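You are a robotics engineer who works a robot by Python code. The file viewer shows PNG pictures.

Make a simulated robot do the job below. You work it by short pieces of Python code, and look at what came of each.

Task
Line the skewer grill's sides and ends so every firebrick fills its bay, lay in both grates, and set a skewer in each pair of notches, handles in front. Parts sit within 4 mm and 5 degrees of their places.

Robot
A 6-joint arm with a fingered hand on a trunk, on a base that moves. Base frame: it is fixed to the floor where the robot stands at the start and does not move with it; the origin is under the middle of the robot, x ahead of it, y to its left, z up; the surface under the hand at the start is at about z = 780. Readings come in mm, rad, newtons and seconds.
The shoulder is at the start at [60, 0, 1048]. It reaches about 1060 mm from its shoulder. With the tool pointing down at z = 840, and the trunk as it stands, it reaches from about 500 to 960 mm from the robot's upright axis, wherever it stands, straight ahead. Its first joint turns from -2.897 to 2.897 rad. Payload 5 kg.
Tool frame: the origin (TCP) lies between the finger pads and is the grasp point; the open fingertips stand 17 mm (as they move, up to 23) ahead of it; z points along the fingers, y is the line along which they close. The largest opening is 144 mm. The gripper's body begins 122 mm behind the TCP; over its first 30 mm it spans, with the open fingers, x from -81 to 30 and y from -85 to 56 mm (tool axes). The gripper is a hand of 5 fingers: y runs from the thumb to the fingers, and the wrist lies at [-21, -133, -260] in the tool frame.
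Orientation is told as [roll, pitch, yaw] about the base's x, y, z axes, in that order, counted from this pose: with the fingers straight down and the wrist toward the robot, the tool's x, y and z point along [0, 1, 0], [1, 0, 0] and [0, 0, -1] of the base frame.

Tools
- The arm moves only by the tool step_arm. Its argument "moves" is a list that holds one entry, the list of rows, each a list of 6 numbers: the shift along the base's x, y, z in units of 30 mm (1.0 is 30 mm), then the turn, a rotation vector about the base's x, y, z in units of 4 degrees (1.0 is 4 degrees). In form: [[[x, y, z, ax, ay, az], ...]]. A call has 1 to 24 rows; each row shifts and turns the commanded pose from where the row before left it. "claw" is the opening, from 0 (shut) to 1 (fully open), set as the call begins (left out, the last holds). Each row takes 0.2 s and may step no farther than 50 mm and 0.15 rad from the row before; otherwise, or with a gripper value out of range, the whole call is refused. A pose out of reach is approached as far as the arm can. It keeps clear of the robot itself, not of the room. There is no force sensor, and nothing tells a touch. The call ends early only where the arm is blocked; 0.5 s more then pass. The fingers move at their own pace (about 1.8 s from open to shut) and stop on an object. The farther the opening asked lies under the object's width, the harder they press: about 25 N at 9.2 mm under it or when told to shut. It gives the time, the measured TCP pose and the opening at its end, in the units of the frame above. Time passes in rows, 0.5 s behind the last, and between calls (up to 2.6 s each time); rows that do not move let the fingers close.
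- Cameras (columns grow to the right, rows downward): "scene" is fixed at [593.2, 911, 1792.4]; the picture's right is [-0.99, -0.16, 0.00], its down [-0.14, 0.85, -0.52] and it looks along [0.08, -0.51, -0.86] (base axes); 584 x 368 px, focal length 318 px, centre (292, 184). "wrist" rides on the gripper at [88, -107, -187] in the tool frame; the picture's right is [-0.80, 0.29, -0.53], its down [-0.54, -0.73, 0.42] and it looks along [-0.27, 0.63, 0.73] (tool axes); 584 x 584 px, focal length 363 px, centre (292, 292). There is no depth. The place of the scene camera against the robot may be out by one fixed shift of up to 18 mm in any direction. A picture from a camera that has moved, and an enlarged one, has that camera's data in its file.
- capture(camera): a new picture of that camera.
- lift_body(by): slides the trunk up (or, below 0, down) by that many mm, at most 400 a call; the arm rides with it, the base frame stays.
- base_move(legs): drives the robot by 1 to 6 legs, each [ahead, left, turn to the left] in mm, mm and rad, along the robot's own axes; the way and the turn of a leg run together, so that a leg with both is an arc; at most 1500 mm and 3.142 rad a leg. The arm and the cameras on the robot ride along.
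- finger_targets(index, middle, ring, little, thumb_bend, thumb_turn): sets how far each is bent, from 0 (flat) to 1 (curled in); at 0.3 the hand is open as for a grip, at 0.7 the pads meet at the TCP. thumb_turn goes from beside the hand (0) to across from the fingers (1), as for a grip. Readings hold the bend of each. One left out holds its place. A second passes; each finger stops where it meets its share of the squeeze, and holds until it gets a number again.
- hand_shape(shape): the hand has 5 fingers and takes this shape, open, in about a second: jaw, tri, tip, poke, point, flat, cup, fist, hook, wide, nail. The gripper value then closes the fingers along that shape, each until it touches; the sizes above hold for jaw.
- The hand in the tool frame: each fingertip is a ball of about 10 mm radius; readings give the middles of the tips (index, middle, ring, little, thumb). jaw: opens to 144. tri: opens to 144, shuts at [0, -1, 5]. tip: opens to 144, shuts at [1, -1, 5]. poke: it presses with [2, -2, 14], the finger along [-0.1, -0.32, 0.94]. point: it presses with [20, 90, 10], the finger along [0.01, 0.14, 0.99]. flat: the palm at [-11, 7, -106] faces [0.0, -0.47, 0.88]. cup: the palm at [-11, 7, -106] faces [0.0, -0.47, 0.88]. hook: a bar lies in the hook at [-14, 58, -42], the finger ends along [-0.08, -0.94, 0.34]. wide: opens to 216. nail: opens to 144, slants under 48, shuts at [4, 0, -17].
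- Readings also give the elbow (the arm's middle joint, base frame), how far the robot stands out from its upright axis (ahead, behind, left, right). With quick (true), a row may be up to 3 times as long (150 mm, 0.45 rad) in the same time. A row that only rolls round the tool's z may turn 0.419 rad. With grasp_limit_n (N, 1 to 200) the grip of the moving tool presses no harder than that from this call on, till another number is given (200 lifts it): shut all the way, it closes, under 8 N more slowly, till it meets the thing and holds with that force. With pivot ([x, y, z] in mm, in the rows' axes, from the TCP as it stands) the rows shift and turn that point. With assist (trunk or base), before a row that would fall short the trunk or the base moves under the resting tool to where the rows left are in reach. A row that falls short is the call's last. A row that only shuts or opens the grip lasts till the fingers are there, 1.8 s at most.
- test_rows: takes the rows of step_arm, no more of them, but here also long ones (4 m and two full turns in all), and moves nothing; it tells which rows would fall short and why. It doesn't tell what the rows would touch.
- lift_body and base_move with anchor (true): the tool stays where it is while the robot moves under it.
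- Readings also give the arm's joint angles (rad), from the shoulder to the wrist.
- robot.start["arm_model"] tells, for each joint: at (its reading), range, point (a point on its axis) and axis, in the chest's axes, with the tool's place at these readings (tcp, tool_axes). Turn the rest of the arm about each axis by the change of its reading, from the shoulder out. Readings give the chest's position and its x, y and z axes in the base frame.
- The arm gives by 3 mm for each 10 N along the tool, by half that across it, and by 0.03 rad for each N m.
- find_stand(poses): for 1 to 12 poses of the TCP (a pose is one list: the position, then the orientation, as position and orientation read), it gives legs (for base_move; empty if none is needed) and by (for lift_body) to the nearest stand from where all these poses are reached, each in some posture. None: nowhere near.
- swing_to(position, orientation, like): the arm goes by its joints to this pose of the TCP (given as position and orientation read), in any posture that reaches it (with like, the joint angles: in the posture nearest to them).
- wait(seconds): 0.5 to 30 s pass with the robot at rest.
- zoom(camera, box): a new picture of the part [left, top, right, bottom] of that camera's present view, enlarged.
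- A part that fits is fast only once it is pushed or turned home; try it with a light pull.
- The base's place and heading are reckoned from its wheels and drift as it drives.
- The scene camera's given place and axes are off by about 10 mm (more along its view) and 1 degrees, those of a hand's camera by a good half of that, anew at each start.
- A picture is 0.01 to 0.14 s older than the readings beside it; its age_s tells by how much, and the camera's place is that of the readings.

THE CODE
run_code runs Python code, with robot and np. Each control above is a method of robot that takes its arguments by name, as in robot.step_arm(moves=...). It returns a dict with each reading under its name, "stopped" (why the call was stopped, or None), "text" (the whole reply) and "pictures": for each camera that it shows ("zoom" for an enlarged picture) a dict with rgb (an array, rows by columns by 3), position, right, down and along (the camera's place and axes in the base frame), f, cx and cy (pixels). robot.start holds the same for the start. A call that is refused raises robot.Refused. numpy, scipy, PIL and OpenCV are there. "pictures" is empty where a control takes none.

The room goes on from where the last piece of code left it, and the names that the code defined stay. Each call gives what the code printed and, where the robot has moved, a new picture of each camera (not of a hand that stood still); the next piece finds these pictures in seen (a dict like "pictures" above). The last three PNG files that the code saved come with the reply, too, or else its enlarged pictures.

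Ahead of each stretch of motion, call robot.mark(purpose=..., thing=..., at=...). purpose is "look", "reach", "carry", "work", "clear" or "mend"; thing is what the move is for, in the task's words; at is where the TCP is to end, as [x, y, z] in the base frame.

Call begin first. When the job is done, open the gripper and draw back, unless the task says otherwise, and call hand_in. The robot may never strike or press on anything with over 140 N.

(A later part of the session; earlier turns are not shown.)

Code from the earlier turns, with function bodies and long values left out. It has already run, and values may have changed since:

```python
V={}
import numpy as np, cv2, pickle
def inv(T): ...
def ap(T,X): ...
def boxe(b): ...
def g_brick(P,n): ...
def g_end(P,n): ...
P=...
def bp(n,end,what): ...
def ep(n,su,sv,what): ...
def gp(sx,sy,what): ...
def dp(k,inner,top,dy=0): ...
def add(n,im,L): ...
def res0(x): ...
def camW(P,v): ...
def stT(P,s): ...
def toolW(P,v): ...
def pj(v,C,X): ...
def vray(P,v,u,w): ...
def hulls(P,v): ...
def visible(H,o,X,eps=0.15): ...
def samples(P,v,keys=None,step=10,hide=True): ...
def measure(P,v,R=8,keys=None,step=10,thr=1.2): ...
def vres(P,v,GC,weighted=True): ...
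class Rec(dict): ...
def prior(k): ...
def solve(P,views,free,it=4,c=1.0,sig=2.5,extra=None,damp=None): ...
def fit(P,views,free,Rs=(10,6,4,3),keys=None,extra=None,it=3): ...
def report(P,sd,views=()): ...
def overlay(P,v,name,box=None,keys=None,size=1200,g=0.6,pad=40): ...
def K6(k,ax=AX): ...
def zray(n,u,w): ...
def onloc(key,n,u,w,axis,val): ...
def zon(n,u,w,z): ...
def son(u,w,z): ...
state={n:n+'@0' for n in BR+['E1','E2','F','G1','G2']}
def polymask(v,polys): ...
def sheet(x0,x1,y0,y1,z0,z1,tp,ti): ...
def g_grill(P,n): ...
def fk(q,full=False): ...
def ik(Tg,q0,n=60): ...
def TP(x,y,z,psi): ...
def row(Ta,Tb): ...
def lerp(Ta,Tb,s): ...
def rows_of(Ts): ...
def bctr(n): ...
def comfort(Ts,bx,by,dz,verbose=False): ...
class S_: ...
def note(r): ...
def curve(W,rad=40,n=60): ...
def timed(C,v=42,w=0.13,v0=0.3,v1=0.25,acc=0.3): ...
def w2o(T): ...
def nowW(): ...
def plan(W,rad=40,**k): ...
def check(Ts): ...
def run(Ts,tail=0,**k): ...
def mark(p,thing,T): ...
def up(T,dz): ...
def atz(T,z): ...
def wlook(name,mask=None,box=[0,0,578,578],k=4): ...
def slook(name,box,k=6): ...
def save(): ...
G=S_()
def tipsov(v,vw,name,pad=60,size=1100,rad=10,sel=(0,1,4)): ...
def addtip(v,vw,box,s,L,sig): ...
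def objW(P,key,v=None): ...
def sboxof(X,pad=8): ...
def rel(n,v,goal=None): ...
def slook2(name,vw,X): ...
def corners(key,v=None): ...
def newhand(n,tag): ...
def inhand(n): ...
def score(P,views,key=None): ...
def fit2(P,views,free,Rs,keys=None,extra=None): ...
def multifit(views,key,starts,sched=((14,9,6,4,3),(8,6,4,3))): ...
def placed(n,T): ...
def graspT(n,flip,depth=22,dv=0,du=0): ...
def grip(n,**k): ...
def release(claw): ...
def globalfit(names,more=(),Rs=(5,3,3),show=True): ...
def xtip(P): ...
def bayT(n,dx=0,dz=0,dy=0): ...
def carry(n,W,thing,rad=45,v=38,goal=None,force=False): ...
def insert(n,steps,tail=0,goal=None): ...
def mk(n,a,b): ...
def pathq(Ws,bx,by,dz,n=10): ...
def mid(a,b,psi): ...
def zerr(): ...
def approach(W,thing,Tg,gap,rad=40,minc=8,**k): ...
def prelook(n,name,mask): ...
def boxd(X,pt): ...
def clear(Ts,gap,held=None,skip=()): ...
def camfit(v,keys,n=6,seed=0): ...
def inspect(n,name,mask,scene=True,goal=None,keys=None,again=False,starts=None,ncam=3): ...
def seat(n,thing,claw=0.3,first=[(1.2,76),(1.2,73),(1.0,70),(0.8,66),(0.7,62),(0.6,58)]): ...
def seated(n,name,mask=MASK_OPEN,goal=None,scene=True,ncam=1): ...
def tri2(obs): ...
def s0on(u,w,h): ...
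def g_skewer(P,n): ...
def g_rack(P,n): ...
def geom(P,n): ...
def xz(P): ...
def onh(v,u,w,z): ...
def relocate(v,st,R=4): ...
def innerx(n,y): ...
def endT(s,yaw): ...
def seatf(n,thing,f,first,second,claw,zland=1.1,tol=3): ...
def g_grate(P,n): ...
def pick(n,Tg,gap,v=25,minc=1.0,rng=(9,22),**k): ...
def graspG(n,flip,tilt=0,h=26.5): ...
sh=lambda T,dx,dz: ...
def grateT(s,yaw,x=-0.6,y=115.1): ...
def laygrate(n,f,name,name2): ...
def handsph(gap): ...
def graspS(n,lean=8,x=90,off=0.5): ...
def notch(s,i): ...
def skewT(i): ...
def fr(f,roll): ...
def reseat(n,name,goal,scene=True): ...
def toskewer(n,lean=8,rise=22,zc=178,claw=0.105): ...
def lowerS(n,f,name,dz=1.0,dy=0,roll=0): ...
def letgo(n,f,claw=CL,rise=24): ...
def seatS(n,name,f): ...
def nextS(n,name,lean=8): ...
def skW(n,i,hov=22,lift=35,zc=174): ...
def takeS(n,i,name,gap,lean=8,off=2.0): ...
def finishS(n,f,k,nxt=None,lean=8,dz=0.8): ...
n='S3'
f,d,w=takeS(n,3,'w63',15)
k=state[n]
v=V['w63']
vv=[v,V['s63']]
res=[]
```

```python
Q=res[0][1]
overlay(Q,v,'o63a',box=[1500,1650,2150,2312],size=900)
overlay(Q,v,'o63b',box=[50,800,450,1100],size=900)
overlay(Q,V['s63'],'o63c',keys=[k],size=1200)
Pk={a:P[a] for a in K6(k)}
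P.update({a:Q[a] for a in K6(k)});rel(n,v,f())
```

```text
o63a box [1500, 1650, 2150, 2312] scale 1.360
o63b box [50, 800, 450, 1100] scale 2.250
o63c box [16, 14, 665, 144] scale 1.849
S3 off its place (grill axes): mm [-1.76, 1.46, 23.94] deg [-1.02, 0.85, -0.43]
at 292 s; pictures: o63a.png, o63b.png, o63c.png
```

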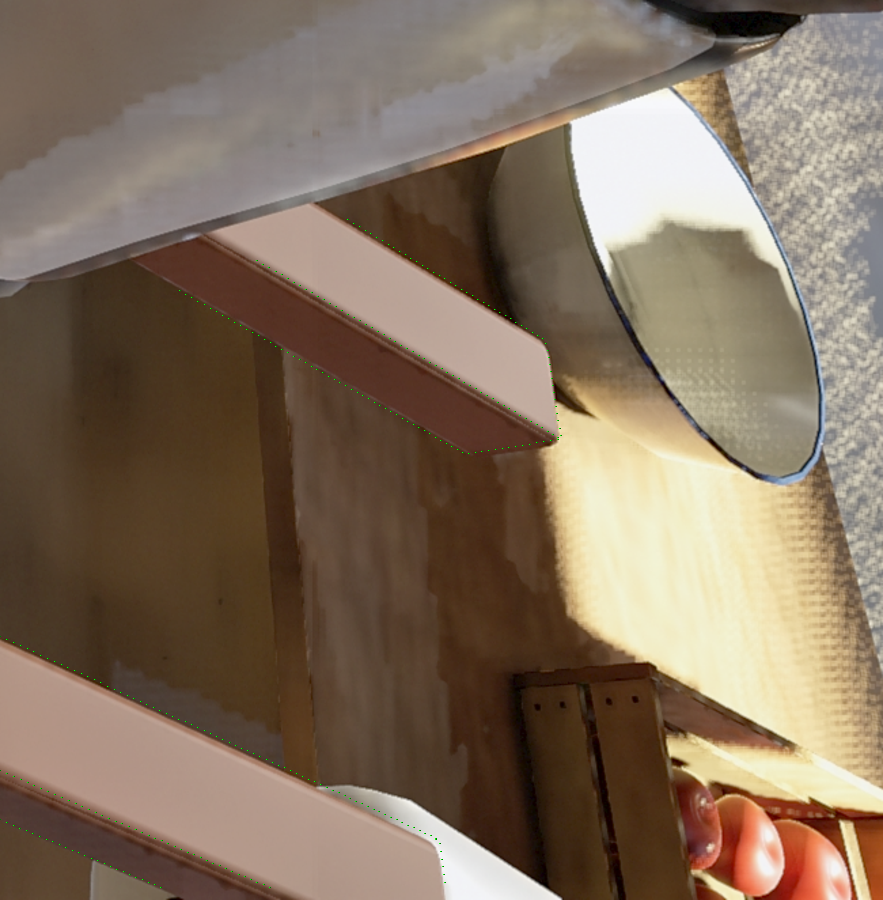

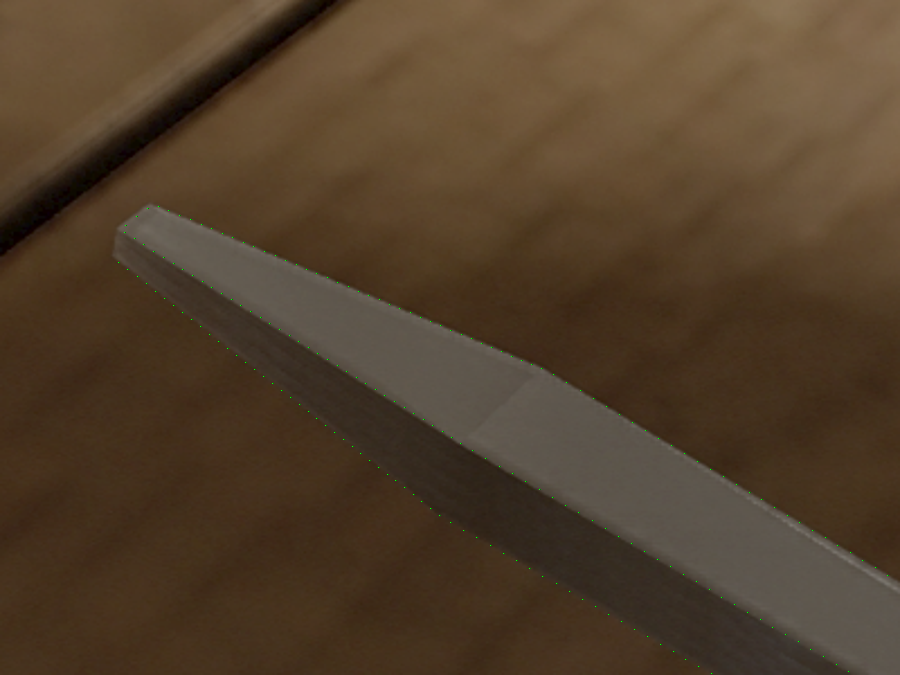

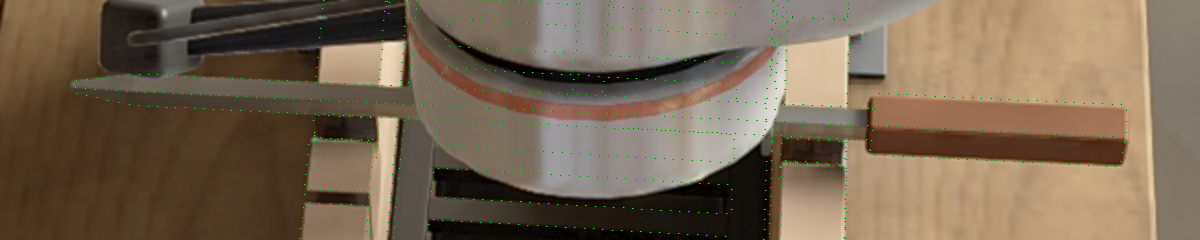

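```python
score0=score
def score(Q,views,key):
    s=score0(Q,views,key)
    if key[0]=='S':
        E=geom(Q,key.split('@')[0])[1];end=np.where((np.abs(E[:,:,0]+Q['shl'])<1e-3).all(1))[0]
        for v in views:
            if v['cam']!='wrist': continue
            measure(Q,v,2.5,[key]);r=vres(Q,v,{},False)
            if len(r):
                m=v['M'][0];s+=3*(np.isin(m[1],end)*m[5]*np.exp(-0.5*(r/1.2)**2)).sum()
    return s
print([round(score(q,vv,k)) for s,q in res])
HST=[(0,0,0,0,0,0),(-1,0,2,0,0.01,-0.006),(1,0,-2,0,-0.01,0.006),(-2,0,0,0,0,-0.022),(2,0,0,0,0,0.022),(0,0,2.5,0,0.028,0),(0,0,-2.5,0,-0.028,0),(-1,0,0,0,0,-0.011),(1,0,0,0,0,0.011),(-2,-2,2,0,0.015,-0.012),(0,2,0,0,0,0)]
finishS('S3',f,64,'S2')
```

```text
[372, 371, 362, 372, 362, 372, 360, 365, 361, 361, 355, 362]
clearance hand {'S4': 23.8} table 126 load {'B3': 0.8, 'B7': 0.8}
t=293.4 pos [684.0, 210.3, 923.7] ori [-1.55, -6.82, -85.54] gap 4.0 q [-0.18, -0.04, 2.22, -1.23, 1.44, 1.65] chest [219.5, 300.9, 1019.0] 
  reading-goal (world) [ 0.2  1.8 -1.6] rot deg [-0.11, 0.45, -0.38]
[[12.4, 9.0, 4.5], [-12.7, 10.0, 4.6], [-35.8, -5.6, -92.9], [-51.8, -8.6, -99.7], [-1.9, -12.1, 3.0]] zerr -1.6288126565482344
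1690 1637 <- cam scores
340 340 338 340 <- scores
vw64.x=0.60(0.02)  vw64.y=0.52(0.02)  vw64.z=0.69(0.05)  vw64.rx=-0.08(0.01)  vw64.ry=-0.02(0.02)  vw64.rz=0.02(0.01)  S3@h64.x=1.28(0.14)  S3@h64.y=-92.32(0.48)  S3@h64.z=-7.58(0.23)  S3@h64.rx=7.08(0.46)  S3@h64.ry=-1.82(0.27)  S3@h64.rz=91.26(0.16)
  w64 B1@g n108 med0.59; B2@g n320 med0.90; B3@g n116 med0.56; B7@g n319 med1.28; E1@g n73 med0.15; F@0 n1456 med0.49; G1@g n382 med1.93; G2@g n674 med0.91; S3@h64 n364 med0.26; S4@g n593 med1.15; S5@g n6 med0.46
  s64 B2@g n74 med0.52; B3@g n76 med0.29; B4@g n50 med0.40; B5@g n42 med0.65; B7@g n43 med0.53; B8@g n25 med0.43; F@0 n17 med0.46; G1@g n195 med0.46; G2@g n135 med0.56; S3@h64 n130 med0.59; S4@g n164 med0.39; S5@g n173 med0.38; S6@g n172 med0.44
S3 off its place (grill axes): mm [-0.29, 0.48, 0.41] deg [0.28, -0.2, 0.08]
o64 box [0, 700, 2100, 2312] scale 0.571
far end dy 0.7 dz 1.0
clearance hand {'S4': 19.4} table 125 
t=295.1 pos [683.0, 209.9, 949.8] ori [-1.38, -6.65, -85.54] gap 13.2 q [-0.18, -0.08, 2.2, -1.24, 1.5, 1.58] chest [219.5, 300.9, 1018.9] 
  reading-goal (world) [-0.6  0.8  0.7] rot deg [0.2, -0.08, 0.06]
[[11.5, 16.0, 6.5], [-13.3, 16.8, 4.9], [-34.7, -8.0, -78.0], [-50.7, -13.0, -88.4], [0.0, -18.4, 3.7]]
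1609 1608 <- cam scores
328 331 294 327 327 326 170 142 <- scores
S3@g.x=-88.33(0.47)  S3@g.y=-28.95(0.16)  S3@g.z=136.57(0.24)  S3@g.rx=0.79(0.51)  S3@g.ry=-0.28(0.27)  S3@g.rz=-0.38(0.17)
  w65 S3@g n337 med0.29
  s65 S3@g n148 med0.37
S3 off its place (grill axes): mm [1.26, 0.42, -0.5] deg [0.78, -0.29, -0.05]
o65 box [0, 700, 2100, 2312] scale 0.476
clearance hand {'S1': 18.6, 'S2': 13.7, 'S4': 23.0, 'S5': 19.6, 'S6': 20.2, 'S7': 19.7} table 40 
rows 15 ikerr 0.0 qmin [-0.98, -0.07, 1.58, -1.24, 1.5, 1.57] qmax [-0.18, 0.61, 2.19, -1.11, 2.09, 1.96] max dq 0.09
every row is in reach
t=298.8 pos [649.3, 623.5, 839.5] ori [-0.06, -8.02, -83.77] gap 13.2 q [-0.98, 0.6, 1.6, -1.1, 1.94, 1.96] chest [219.9, 302.0, 1018.6] 
  reading-goal (world) [ 0.8 -0.3 -0.5] rot deg [-0.03, 0.06, 0.39]
1689 1688 <- cam scores
vw66.x=-0.23(0.02)  vw66.y=-0.16(0.04)  vw66.z=0.88(0.05)  vw66.rx=0.00(0.01)  vw66.ry=0.14(0.02)  vw66.rz=0.04(0.01)
  w66 S2@0 n375 med0.51
  object shift [np.float64(0.14), np.float64(0.0), np.float64(0.03)]
o66 box [0, 0, 1900, 1900] scale 0.579
at 299 s; pictures: scene, wrist, o64.png, o65.png, o66.png
```

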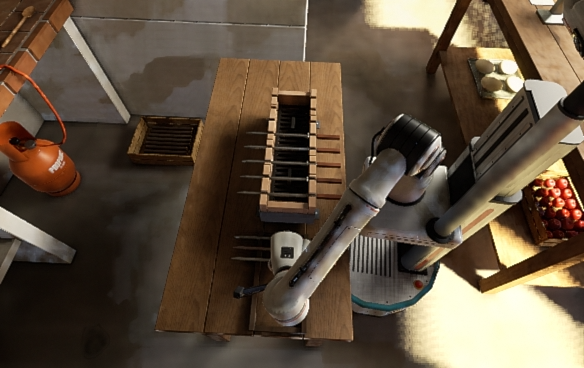

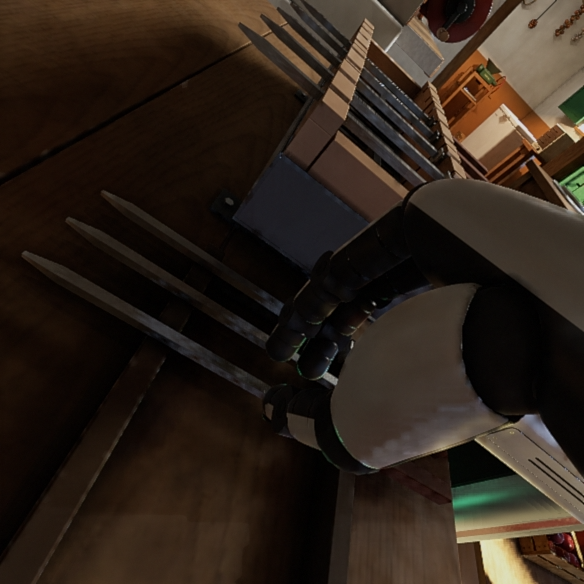

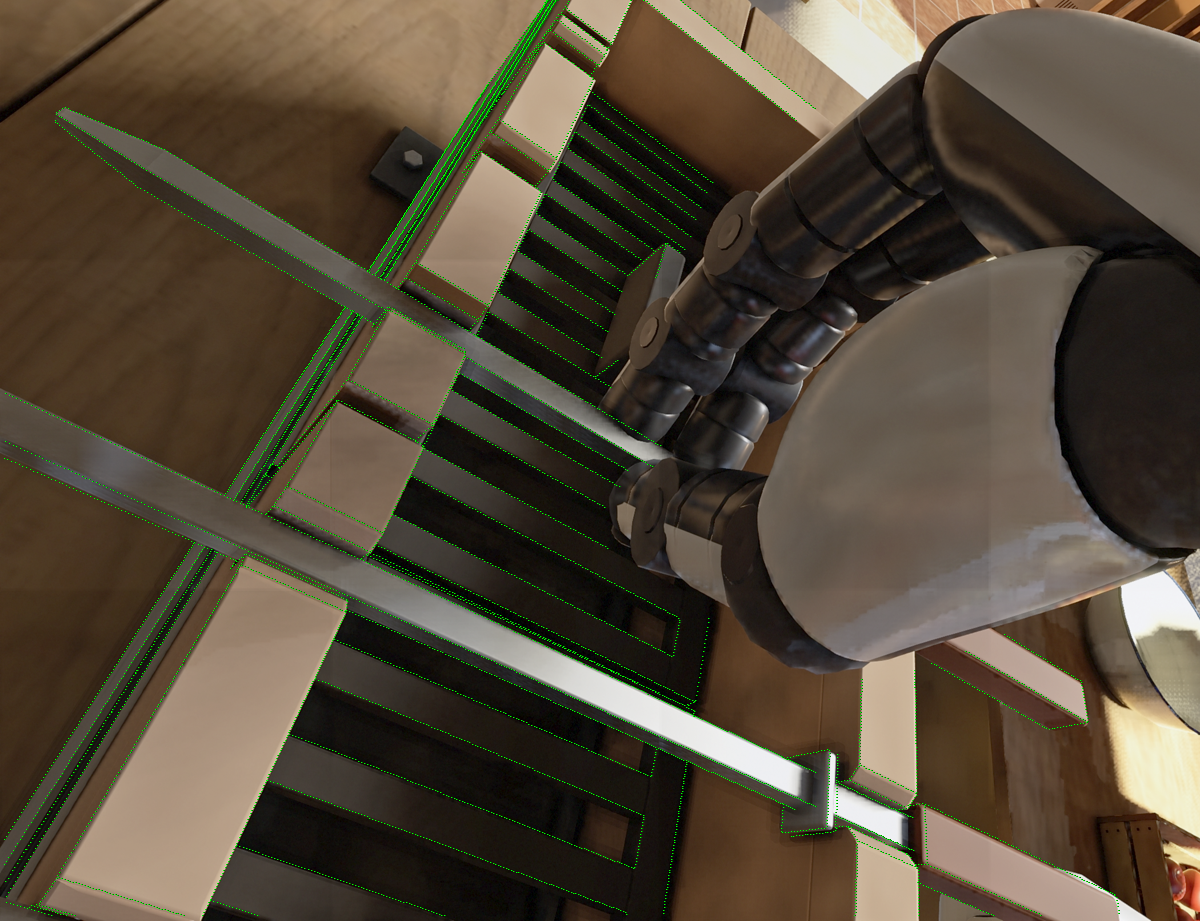

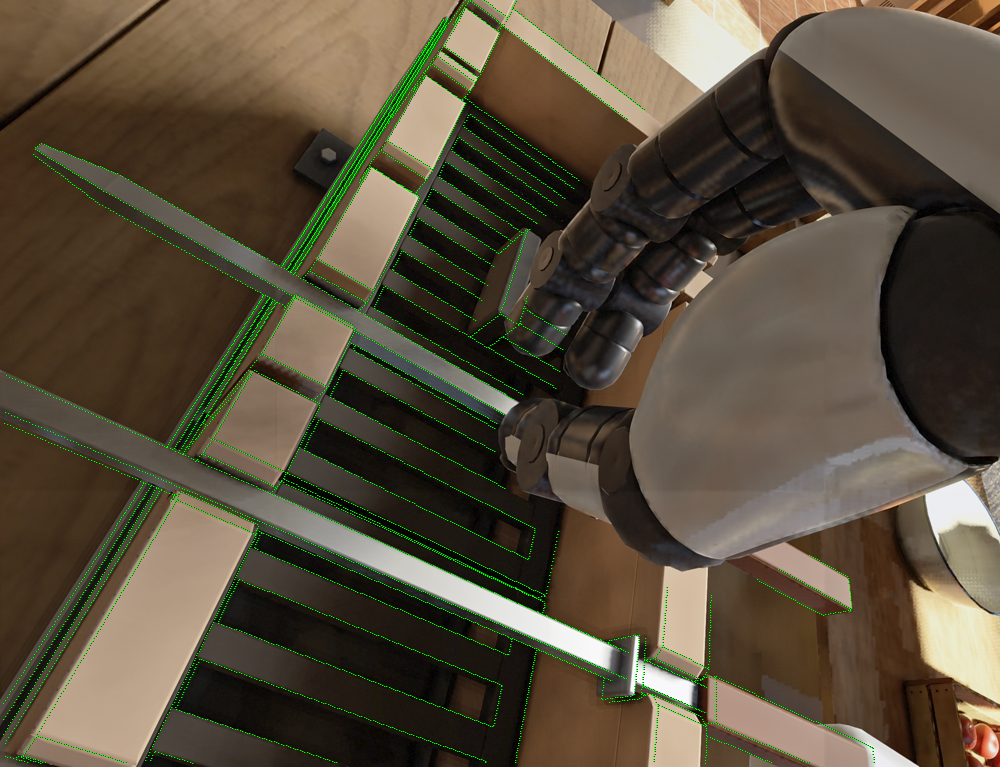

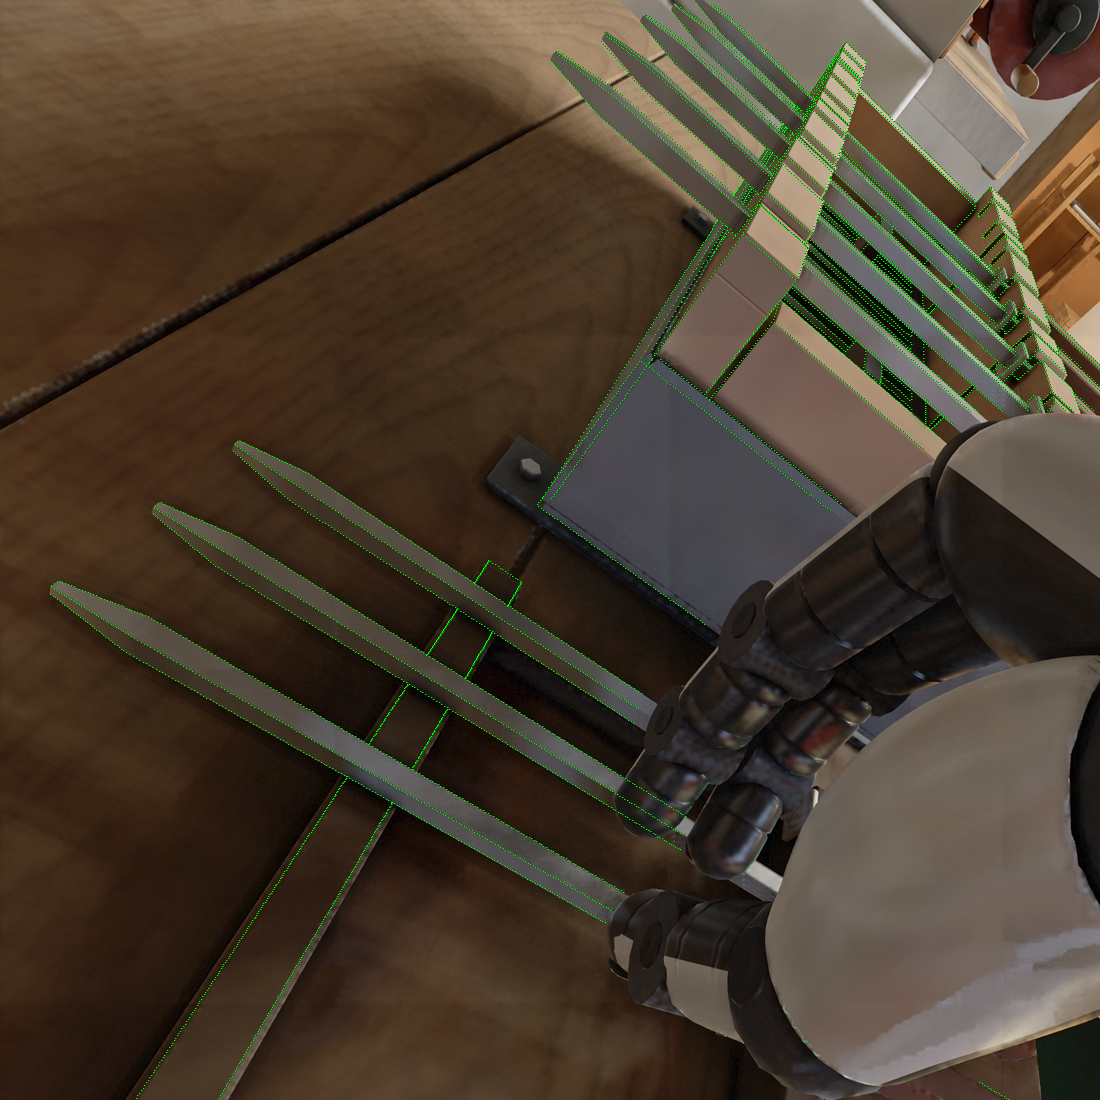

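```python
HS=dict(x=1.8,z=-7.7,ry=np.radians(-2.0),rz=np.radians(91.3))
n='S2';f,d,w=takeS(n,2,'w67',15)
```

```text
clearance hand {'S1': 3.1, 'S2': 2.5} table 15 
t=300.0 pos [648.1, 624.4, 814.5] ori [0.0, -7.96, -84.28] gap 13.2 q [-0.98, 0.64, 1.6, -1.08, 1.89, 2.01] chest [219.9, 302.0, 1018.7] 
  reading-goal (world) [-0.4 -0.5 -1.1] rot deg [0.03, 0.01, -0.14]
[[11.5, 16.0, 6.5], [-13.3, 16.8, 4.9], [-36.0, -10.0, -78.8], [-51.2, -11.9, -87.5], [0.0, -18.4, 3.7]]
t=301.3 pos [648.6, 626.4, 814.2] ori [0.0, -7.85, -84.17] gap 3.0 q [-0.98, 0.64, 1.6, -1.08, 1.89, 2.01] chest [219.9, 302.1, 1018.6] 
[[12.8, 9.2, 5.0], [-12.0, 12.5, 5.3], [-35.4, -8.9, -86.8], [-51.1, -9.9, -95.0], [-0.1, -10.5, 3.9]] [0.7, 0.69, 0.99, 1.0, 0.69, 1.0]
clearance hand {'S3': 18.5, 'S4': 19.8, 'S5': 19.8, 'S6': 20.5, 'S7': 20.0} table 53 load {'B2': 23.2, 'B3': 6.5, 'B4': 17.8, 'B5': 24.0, 'B6': 25.0, 'B7': 8.0, 'B8': 16.3, 'S1': 24.2, 'S3': 20.5, 'S4': 20.7, 'S5': 20.2, 'S6': 19.4, 'S7': 18.6}
rows 16 ikerr 0.0 qmin [-0.98, -0.08, 1.59, -1.27, 1.39, 1.54] qmax [-0.04, 0.64, 2.21, -1.08, 2.08, 2.01] max dq 0.11
every row is in reach
t=305.2 pos [687.6, 149.6, 945.5] ori [-1.83, -8.02, -85.66] gap 3.3 q [-0.04, -0.07, 2.21, -1.27, 1.39, 1.56] chest [219.2, 300.0, 1019.2] 
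  reading-goal (world) [ 0.1  0.4 -0.7] rot deg [0.02, 0.02, 0.0]
[[12.1, 10.0, 5.1], [-12.0, 12.5, 5.3], [-35.3, -6.3, -92.2], [-52.3, -7.9, -99.0], [-0.1, -10.5, 3.9]]
1324 1373 1374 <- cam scores
336 61 311 360 80 370 370 73 68 369 255 314 <- scores
vw67.x=-0.14(0.02)  vw67.y=0.63(0.02)  vw67.z=-0.66(0.05)  vw67.rx=-0.08(0.02)  vw67.ry=-0.16(0.02)  vw67.rz=0.11(0.01)  S2@h67.x=5.13(0.14)  S2@h67.y=-91.15(0.45)  S2@h67.z=-7.41(0.22)  S2@h67.rx=6.18(0.45)  S2@h67.ry=-1.63(0.25)  S2@h67.rz=92.82(0.15)
  w67 B1@g n132 med0.82; B2@g n108 med0.96; B3@g n120 med0.71; B7@g n412 med0.94; E1@g n60 med0.10; F@0 n1133 med1.07; G1@g n71 med3.32; G2@g n855 med1.11; S2@h67 n382 med0.29; S3@g n528 med0.49; S4@g n4 med1.76
  s67 B1@g n8 med0.66; B2@g n64 med0.50; B3@g n106 med0.25; B4@g n29 med0.41; B5@g n6 med1.54; B6@g n35 med0.80; B7@g n80 med0.66; F@0 n21 med0.50; G1@g n99 med0.41; G2@g n282 med0.44; S2@h67 n137 med0.48; S3@g n161 med0.32; S4@g n166 med0.37; S5@g n163 med0.40
S2 off its place (grill axes): mm [-1.42, -2.27, 23.29] deg [-1.75, 0.6, 1.4]
o67 box [0, 0, 2312, 2312] scale 0.476
at 305 s; pictures: scene, wrist, o67.png
```

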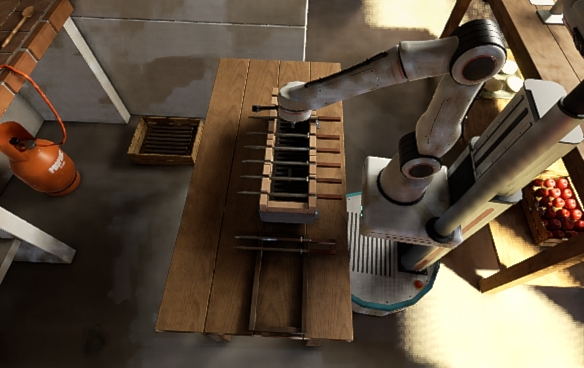

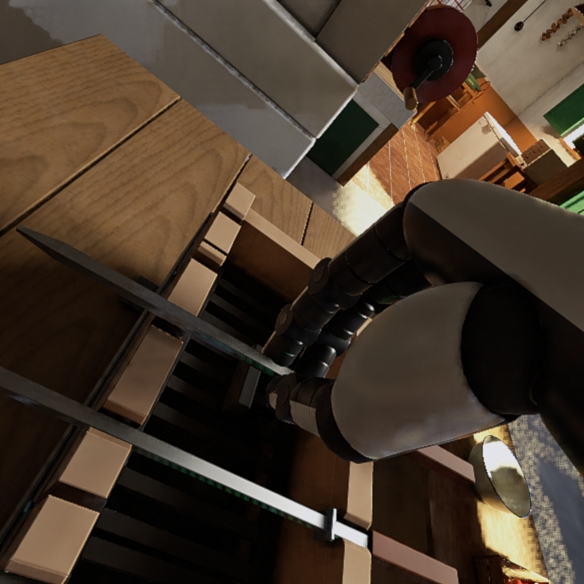

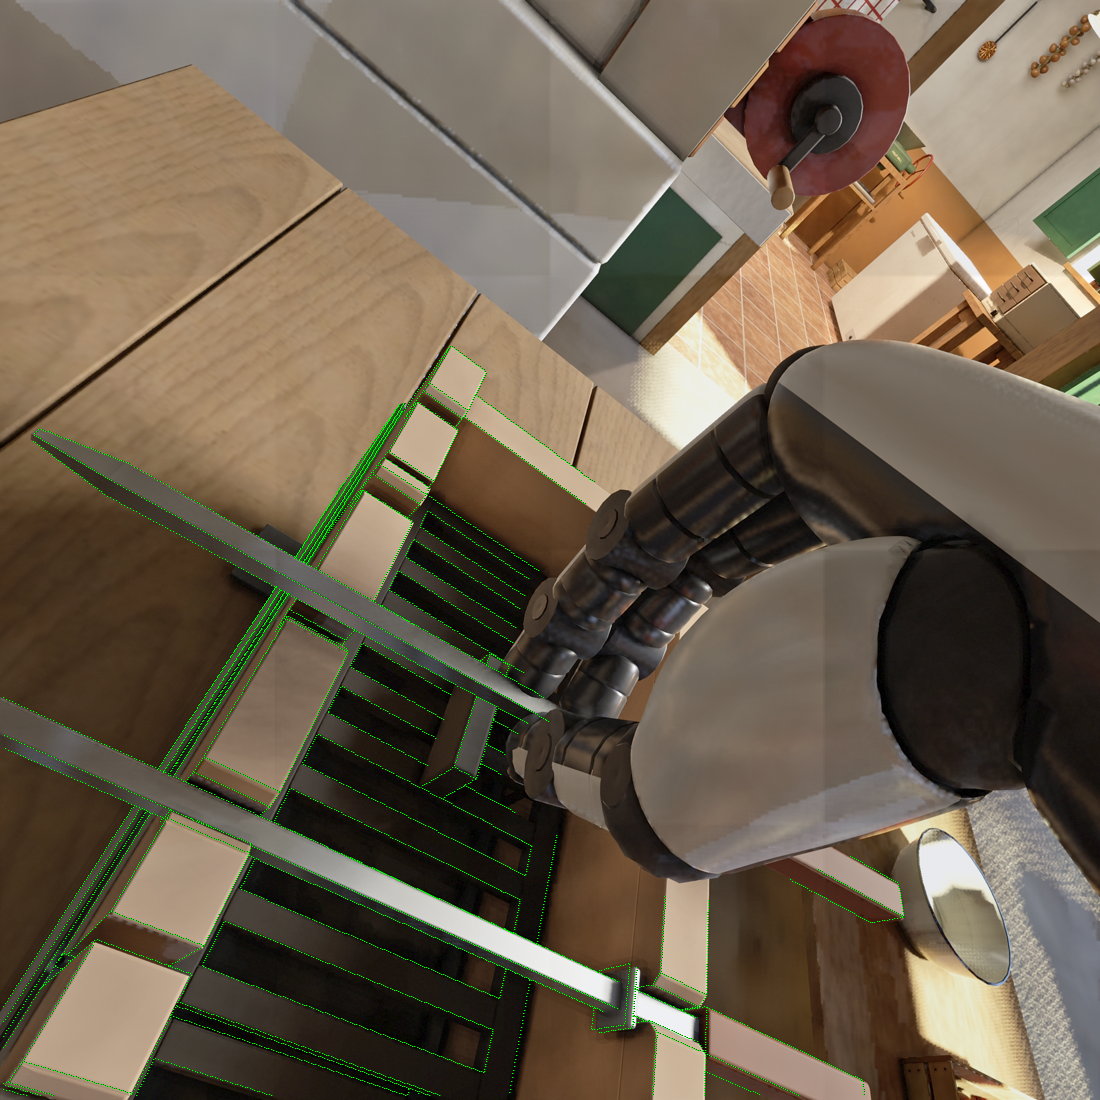

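```python
reseat('S3','w67',skewT(3)())
for nn,ln in (('S1',8),('S1',11),('S0',14),('S0',17),('S0',20)):
    Tg=graspS(nn,ln,off=2);print(nn,ln,end=' ');clear([up(Tg,150),up(Tg,25),Tg],15,skip=('S2',) if nn=='S1' else ('S1','S2'))
finishS('S2',f,68,None)
```

```text
518 519 192 239 343 518 182 206 <- scores
S3@g.x=-89.37(0.32)  S3@g.y=-28.99(0.13)  S3@g.z=136.72(0.38)  S3@g.rx=0.11(0.28)  S3@g.ry=-0.35(0.18)  S3@g.rz=-0.32(0.06)
  w67 S3@g n540 med0.27
  s67 S3@g n162 med0.30
S3 off its place (grill axes): mm [0.23, 0.38, -0.36] deg [0.1, -0.35, 0.01]
S1 8 clearance hand {'S0': 2.7, 'S1': 2.5, 'R': 21.3} table 15 
S1 11 clearance hand {'S0': 4.0, 'S1': 2.4, 'R': 21.9} table 14 
S0 14 clearance hand {'E2': 7.2, 'F': 3.4, 'S0': 2.3, 'R': 11.3} table 13 
S0 17 clearance hand {'E2': 10.5, 'F': 6.7, 'S0': 2.1, 'R': 12.2} table 12 
S0 20 clearance hand {'E2': 13.9, 'F': 10.1, 'S0': 2.0, 'R': 13.1} table 11 
clearance hand {'G2': 22.6, 'S3': 23.7} table 126 load {'B3': 0.8, 'B6': 23.3, 'B7': 0.8}
t=306.4 pos [689.8, 149.4, 924.6] ori [-1.49, -6.53, -87.2] gap 3.3 q [-0.02, -0.03, 2.22, -1.24, 1.35, 1.61] chest [219.4, 300.0, 1019.3] 
  reading-goal (world) [ 1.4 -0.6 -0.6] rot deg [-0.29, 0.16, 0.02]
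[[12.1, 10.0, 5.1], [-12.0, 12.5, 5.3], [-35.3, -6.3, -92.2], [-52.3, -7.9, -99.0], [-0.1, -10.5, 3.9]] zerr -0.5511432766691087
1653 1478 <- cam scores
327 326 327 326 <- scores
vw68.x=0.45(0.02)  vw68.y=0.21(0.02)  vw68.z=-1.74(0.07)  vw68.rx=-0.03(0.02)  vw68.ry=0.00(0.03)  vw68.rz=0.05(0.01)  S2@h68.x=5.17(0.15)  S2@h68.y=-91.11(0.49)  S2@h68.z=-7.71(0.23)  S2@h68.rx=6.14(0.47)  S2@h68.ry=-1.78(0.26)  S2@h68.rz=92.84(0.16)
  w68 B1@g n114 med1.30; B2@g n24 med1.46; B3@g n116 med2.60; B7@g n350 med1.58; E1@g n62 med0.16; F@0 n1192 med0.19; G1@g n15 med2.37; G2@g n709 med0.97; S2@h68 n353 med0.30; S3@g n594 med0.34
  s68 B1@g n6 med0.46; B2@g n68 med0.47; B3@g n108 med0.24; B4@g n35 med0.36; B5@g n14 med0.30; B6@g n20 med0.65; B7@g n74 med0.57; F@0 n18 med0.57; G1@g n128 med0.39; G2@g n263 med0.49; S2@h68 n135 med0.64; S3@g n162 med0.30; S4@g n166 med0.39; S5@g n173 med0.44
S2 off its place (grill axes): mm [1.43, 0.11, 0.96] deg [-0.26, -0.07, -0.04]
o68 box [0, 700, 2100, 2312] scale 0.571
far end dy -0.0 dz 1.2
clearance hand {'G2': 23.8, 'S3': 20.1} table 126 
t=308.1 pos [689.0, 150.5, 948.3] ori [-1.49, -6.42, -87.2] gap 14.3 q [-0.02, -0.07, 2.19, -1.24, 1.4, 1.54] chest [219.3, 300.0, 1019.2] 
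  reading-goal (world) [-0.7  0.2 -1.2] rot deg [0.06, 0.11, 0.08]
[[11.9, 16.3, 4.7], [-12.5, 17.0, 6.4], [-35.2, -10.2, -80.2], [-51.2, -11.6, -89.1], [0.0, -17.7, 3.6]]
1479 1478 <- cam scores
300 312 313 153 305 161 249 134 <- scores
S2@g.x=-88.71(0.43)  S2@g.y=-89.60(0.17)  S2@g.z=137.06(0.24)  S2@g.rx=0.78(0.54)  S2@g.ry=-0.26(0.24)  S2@g.rz=-0.40(0.15)
  w69 S2@g n334 med0.33
  s69 S2@g n157 med0.43
S2 off its place (grill axes): mm [1.45, -0.23, -0.01] deg [0.78, -0.27, -0.07]
o69 box [0, 700, 2100, 2312] scale 0.476
at 308 s; pictures: scene, wrist, o68.png, o69.png
```

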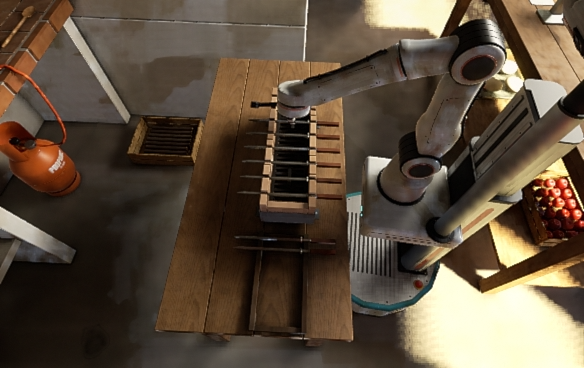

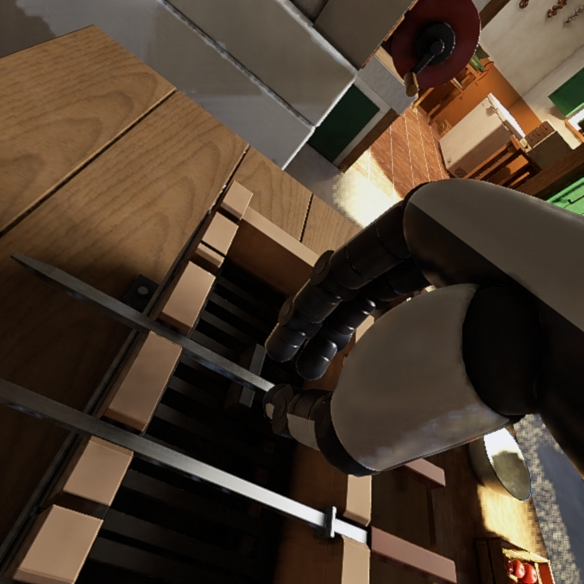

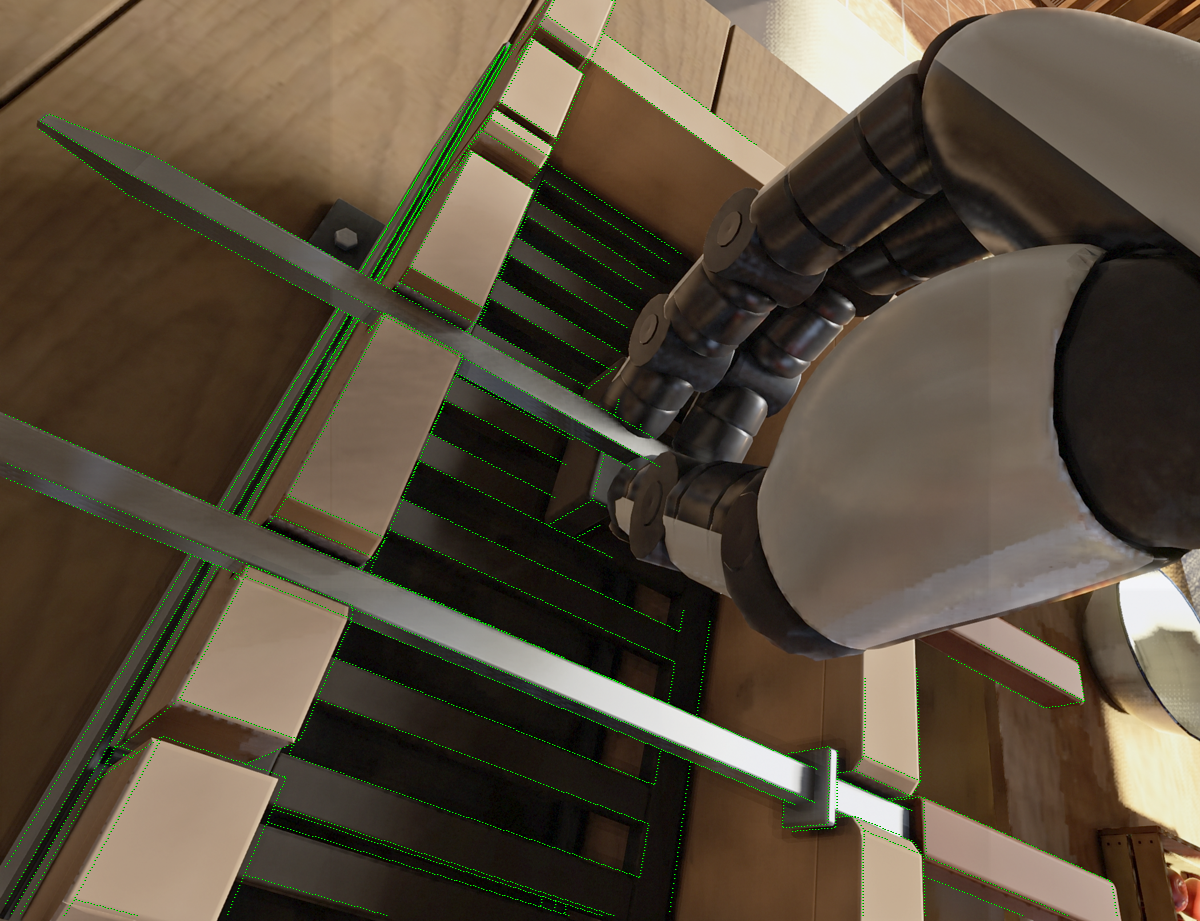

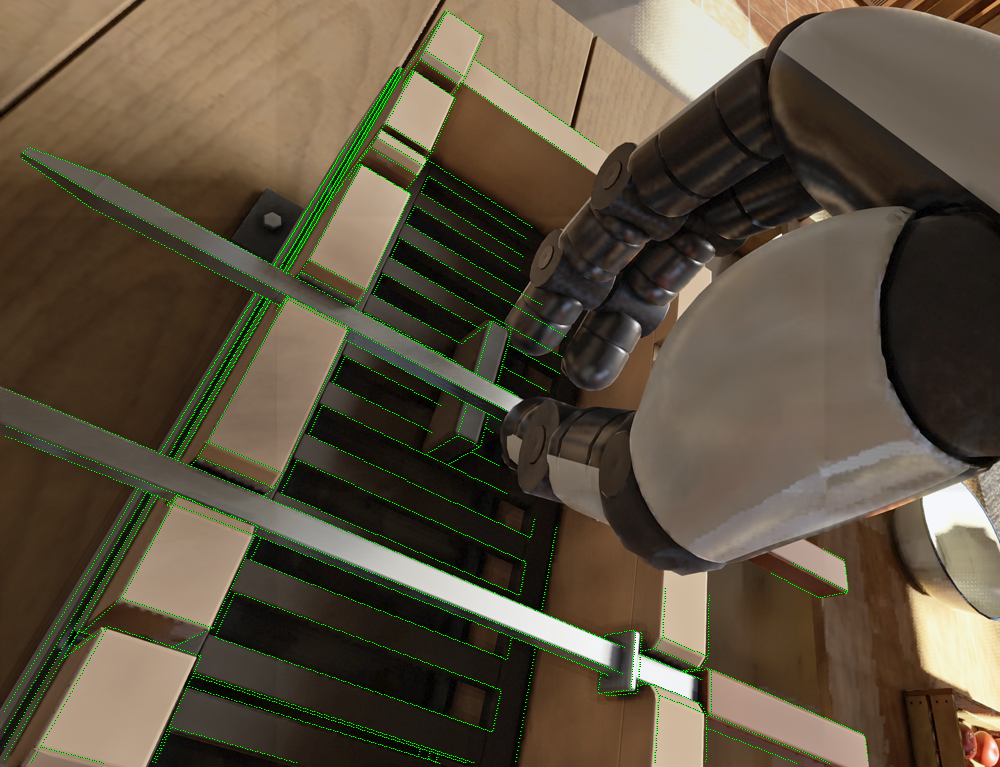

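```python
def toskewer(n,lean=8,zc=178):
    Tg=graspS(n,lean,off=1.5);Tp=up(Tg,25);T0=G.Tw
    zt=P['tz']+zc
    Fi=inv(objW(P,'F@0'));y0=ap(Fi,T0[:3,3])[1];y1=ap(Fi,Tp[:3,3])[1]
    s=np.clip((330-y0)/(y1-y0),0,1.03)
    b=atz(T0,zt);c=atz(lerp(T0,Tp,s),zt)
    return Tg,Tp,[b,c,up(Tp,25),Tp]
nextS('S1','w70',lean=9)
```

```text
clearance hand {'S0': 19.2, 'S1': 13.8, 'S3': 23.4, 'S4': 19.6, 'S5': 19.6, 'S6': 20.1, 'S7': 19.5} table 40 
rows 16 ikerr 0.0 qmin [-0.94, -0.07, 1.66, -1.26, 1.41, 1.53] qmax [-0.03, 0.56, 2.18, -1.11, 2.12, 1.98] max dq 0.1
every row is in reach
t=311.9 pos [650.0, 589.5, 838.3] ori [0.11, -8.71, -84.11] gap 14.3 q [-0.94, 0.54, 1.7, -1.1, 1.88, 1.99] chest [220.0, 302.5, 1018.3] 
  reading-goal (world) [-2.1  0.8 -1.6] rot deg [0.3, -0.07, 0.06]
1516 1618 <- cam scores
vw70.x=0.06(0.03)  vw70.y=-0.54(0.04)  vw70.z=-0.67(0.05)  vw70.rx=-0.00(0.01)  vw70.ry=0.22(0.02)  vw70.rz=-0.04(0.01)
  w70 S1@0 n370 med0.39
  object shift [np.float64(0.11), np.float64(-0.1), np.float64(0.05)]
o70 box [0, 0, 1900, 1900] scale 0.579
at 312 s; pictures: scene, wrist, o70.png
```

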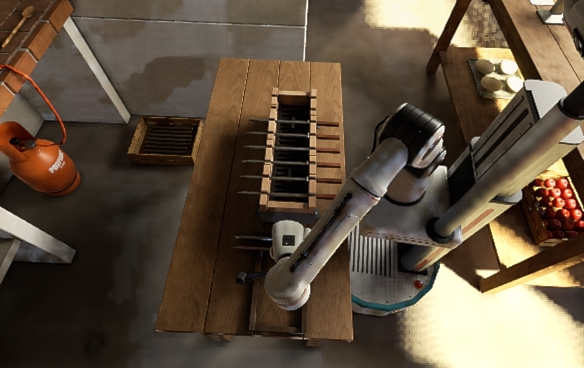

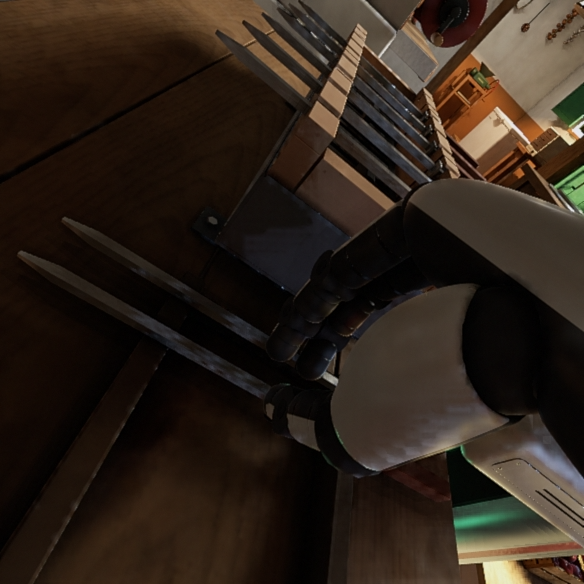

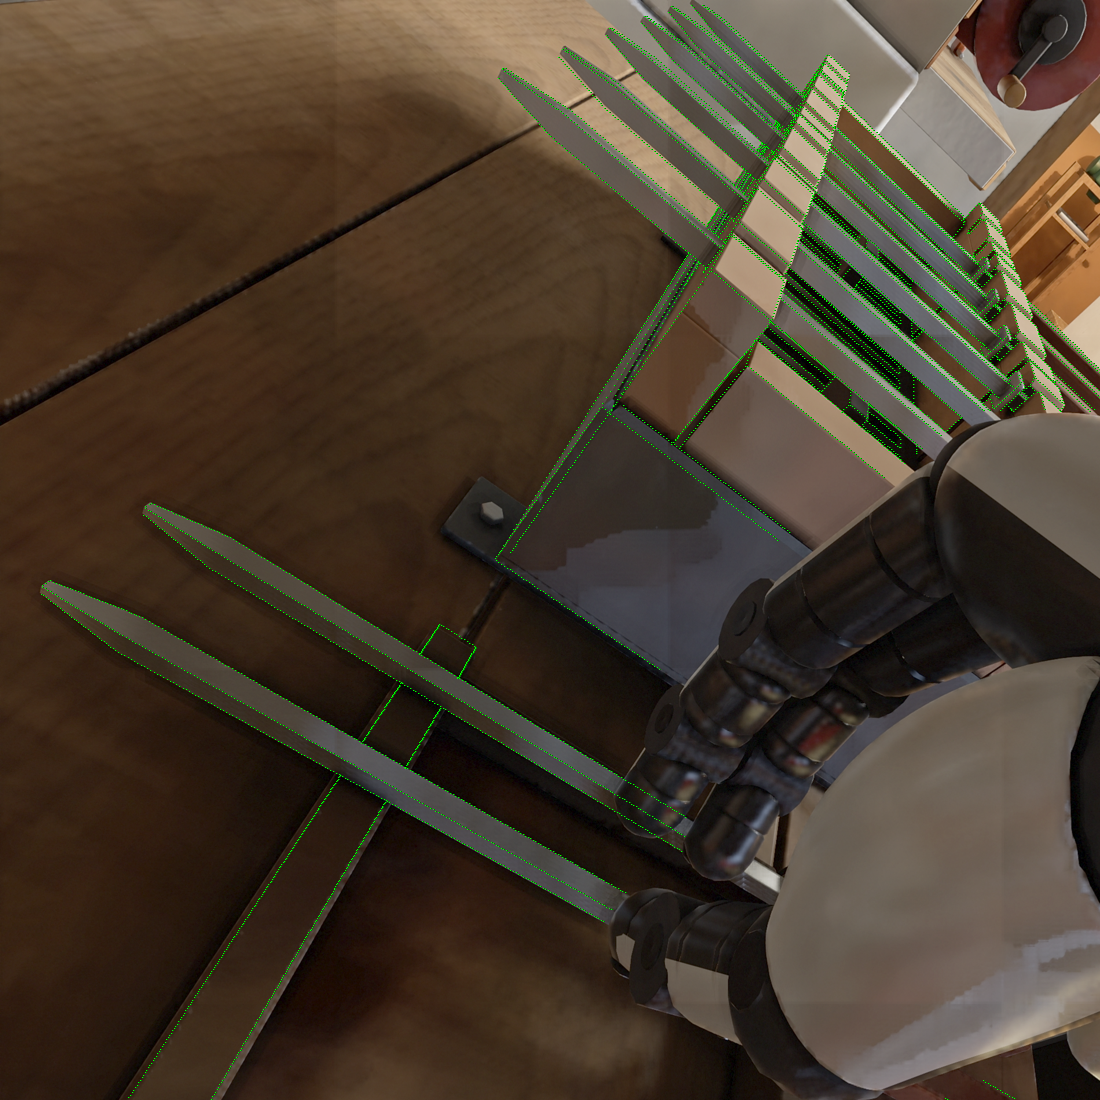

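```python
def skW(n,i,hov=22,lift=50,zc=174):
    f=skewT(i);Hi=inv(inhand(n));Th=f(0,hov)@Hi;T0=G.Tw
    dz=(Th[2,3]-(f(0,hov)[2,3]))
    zt=P['tz']+zc+dz
    Fi=inv(objW(P,'F@0'));y0=ap(Fi,T0[:3,3])[1];y1=ap(Fi,Th[:3,3])[1]
    s=np.clip((y0-325)/(y0-y1),0,1)
    b=atz(lerp(T0,Th,s),zt)
    c=atz(f(30,hov)@Hi,zt)
    return f,[up(T0,lift),b,c,Th]
HS=dict(x=2.6,z=-7.7,ry=np.radians(-1.9),rz=np.radians(91.6))
n='S1';f,d,w=takeS(n,1,'w71',15,lean=9)
```

```text
clearance hand {'S0': 3.5, 'S1': 2.5, 'R': 21.8} table 15 
t=313.1 pos [652.1, 589.8, 814.0] ori [-0.46, -8.82, -84.05] gap 14.3 q [-0.94, 0.59, 1.69, -1.08, 1.84, 2.02] chest [220.1, 302.6, 1018.2] 
  reading-goal (world) [-0.1  0.6 -1.6] rot deg [0.13, 0.48, -0.02]
[[11.9, 16.3, 4.7], [-11.6, 15.6, 6.0], [-35.1, -10.0, -78.9], [-52.1, -11.4, -88.3], [0.0, -17.7, 3.6]]
t=314.4 pos [652.1, 589.9, 814.2] ori [-0.46, -8.77, -83.94] gap 4.5 q [-0.94, 0.59, 1.69, -1.08, 1.84, 2.02] chest [220.0, 302.5, 1018.2] 
[[11.4, 9.6, 4.5], [-12.7, 9.1, 4.6], [-35.0, -10.4, -84.9], [-50.6, -9.4, -94.1], [-0.4, -12.1, 4.1]] [0.7, 0.7, 0.98, 0.99, 0.69, 1.0]
clearance hand {'S2': 17.6, 'S3': 20.1, 'S4': 19.6, 'S5': 19.6, 'S6': 20.2, 'S7': 19.8} table 51 load {'B1': 14.9, 'B2': 23.3, 'B3': 14.7, 'B4': 17.6, 'B5': 24.0, 'B6': 6.5, 'B7': 8.1, 'B8': 16.8, 'S2': 19.9, 'S3': 21.6, 'S4': 20.4, 'S5': 19.9, 'S6': 19.2, 'S7': 18.5}
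rows 18 ikerr 0.0 qmin [-0.94, -0.08, 1.68, -1.29, 1.28, 1.52] qmax [0.1, 0.59, 2.19, -1.08, 2.12, 2.03] max dq 0.1
every row is in reach
t=318.7 pos [694.2, 88.8, 944.7] ori [-2.18, -8.88, -85.54] gap 3.2 q [0.1, -0.04, 2.18, -1.29, 1.28, 1.52] chest [219.2, 301.0, 1017.6] 
  reading-goal (world) [-0.5 -1.2 -1.6] rot deg [0.13, 0.53, 0.28]
[[12.4, 10.6, 5.6], [-12.7, 9.1, 4.6], [-36.6, -6.3, -93.4], [-52.0, -7.3, -100.0], [-0.4, -12.1, 4.1]]
1069 1183 1183 <- cam scores
82 78 74 77 391 70 88 378 389 80 72 77 <- scores
vw71.x=-0.05(0.02)  vw71.y=-0.11(0.02)  vw71.z=-1.20(0.05)  vw71.rx=0.04(0.02)  vw71.ry=-0.38(0.02)  vw71.rz=0.01(0.01)  S1@h71.x=-0.38(0.14)  S1@h71.y=-91.04(0.43)  S1@h71.z=-8.00(0.21)  S1@h71.rx=6.12(0.44)  S1@h71.ry=-2.30(0.23)  S1@h71.rz=90.00(0.14)
  w71 B1@g n161 med1.19; B3@g n140 med0.47; B6@g n39 med1.16; B7@g n374 med1.14; E1@g n55 med0.18; F@0 n870 med1.13; G2@g n674 med1.32; S1@h71 n398 med0.32; S2@g n572 med0.62
  s71 B1@g n37 med0.58; B2@g n35 med0.55; B3@g n94 med0.22; B6@g n66 med0.34; B7@g n94 med0.61; E1@g n12 med1.39; F@0 n21 med0.37; G1@g n35 med0.29; G2@g n321 med0.34; S1@h71 n159 med0.55; S2@g n157 med0.42; S3@g n162 med0.34; S4@g n166 med0.37
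S1 off its place (grill axes): mm [-1.35, 2.35, 21.6] deg [-3.03, -0.06, -1.32]
o71 box [0, 0, 2312, 2312] scale 0.476
at 319 s; pictures: scene, wrist, o71.png
```

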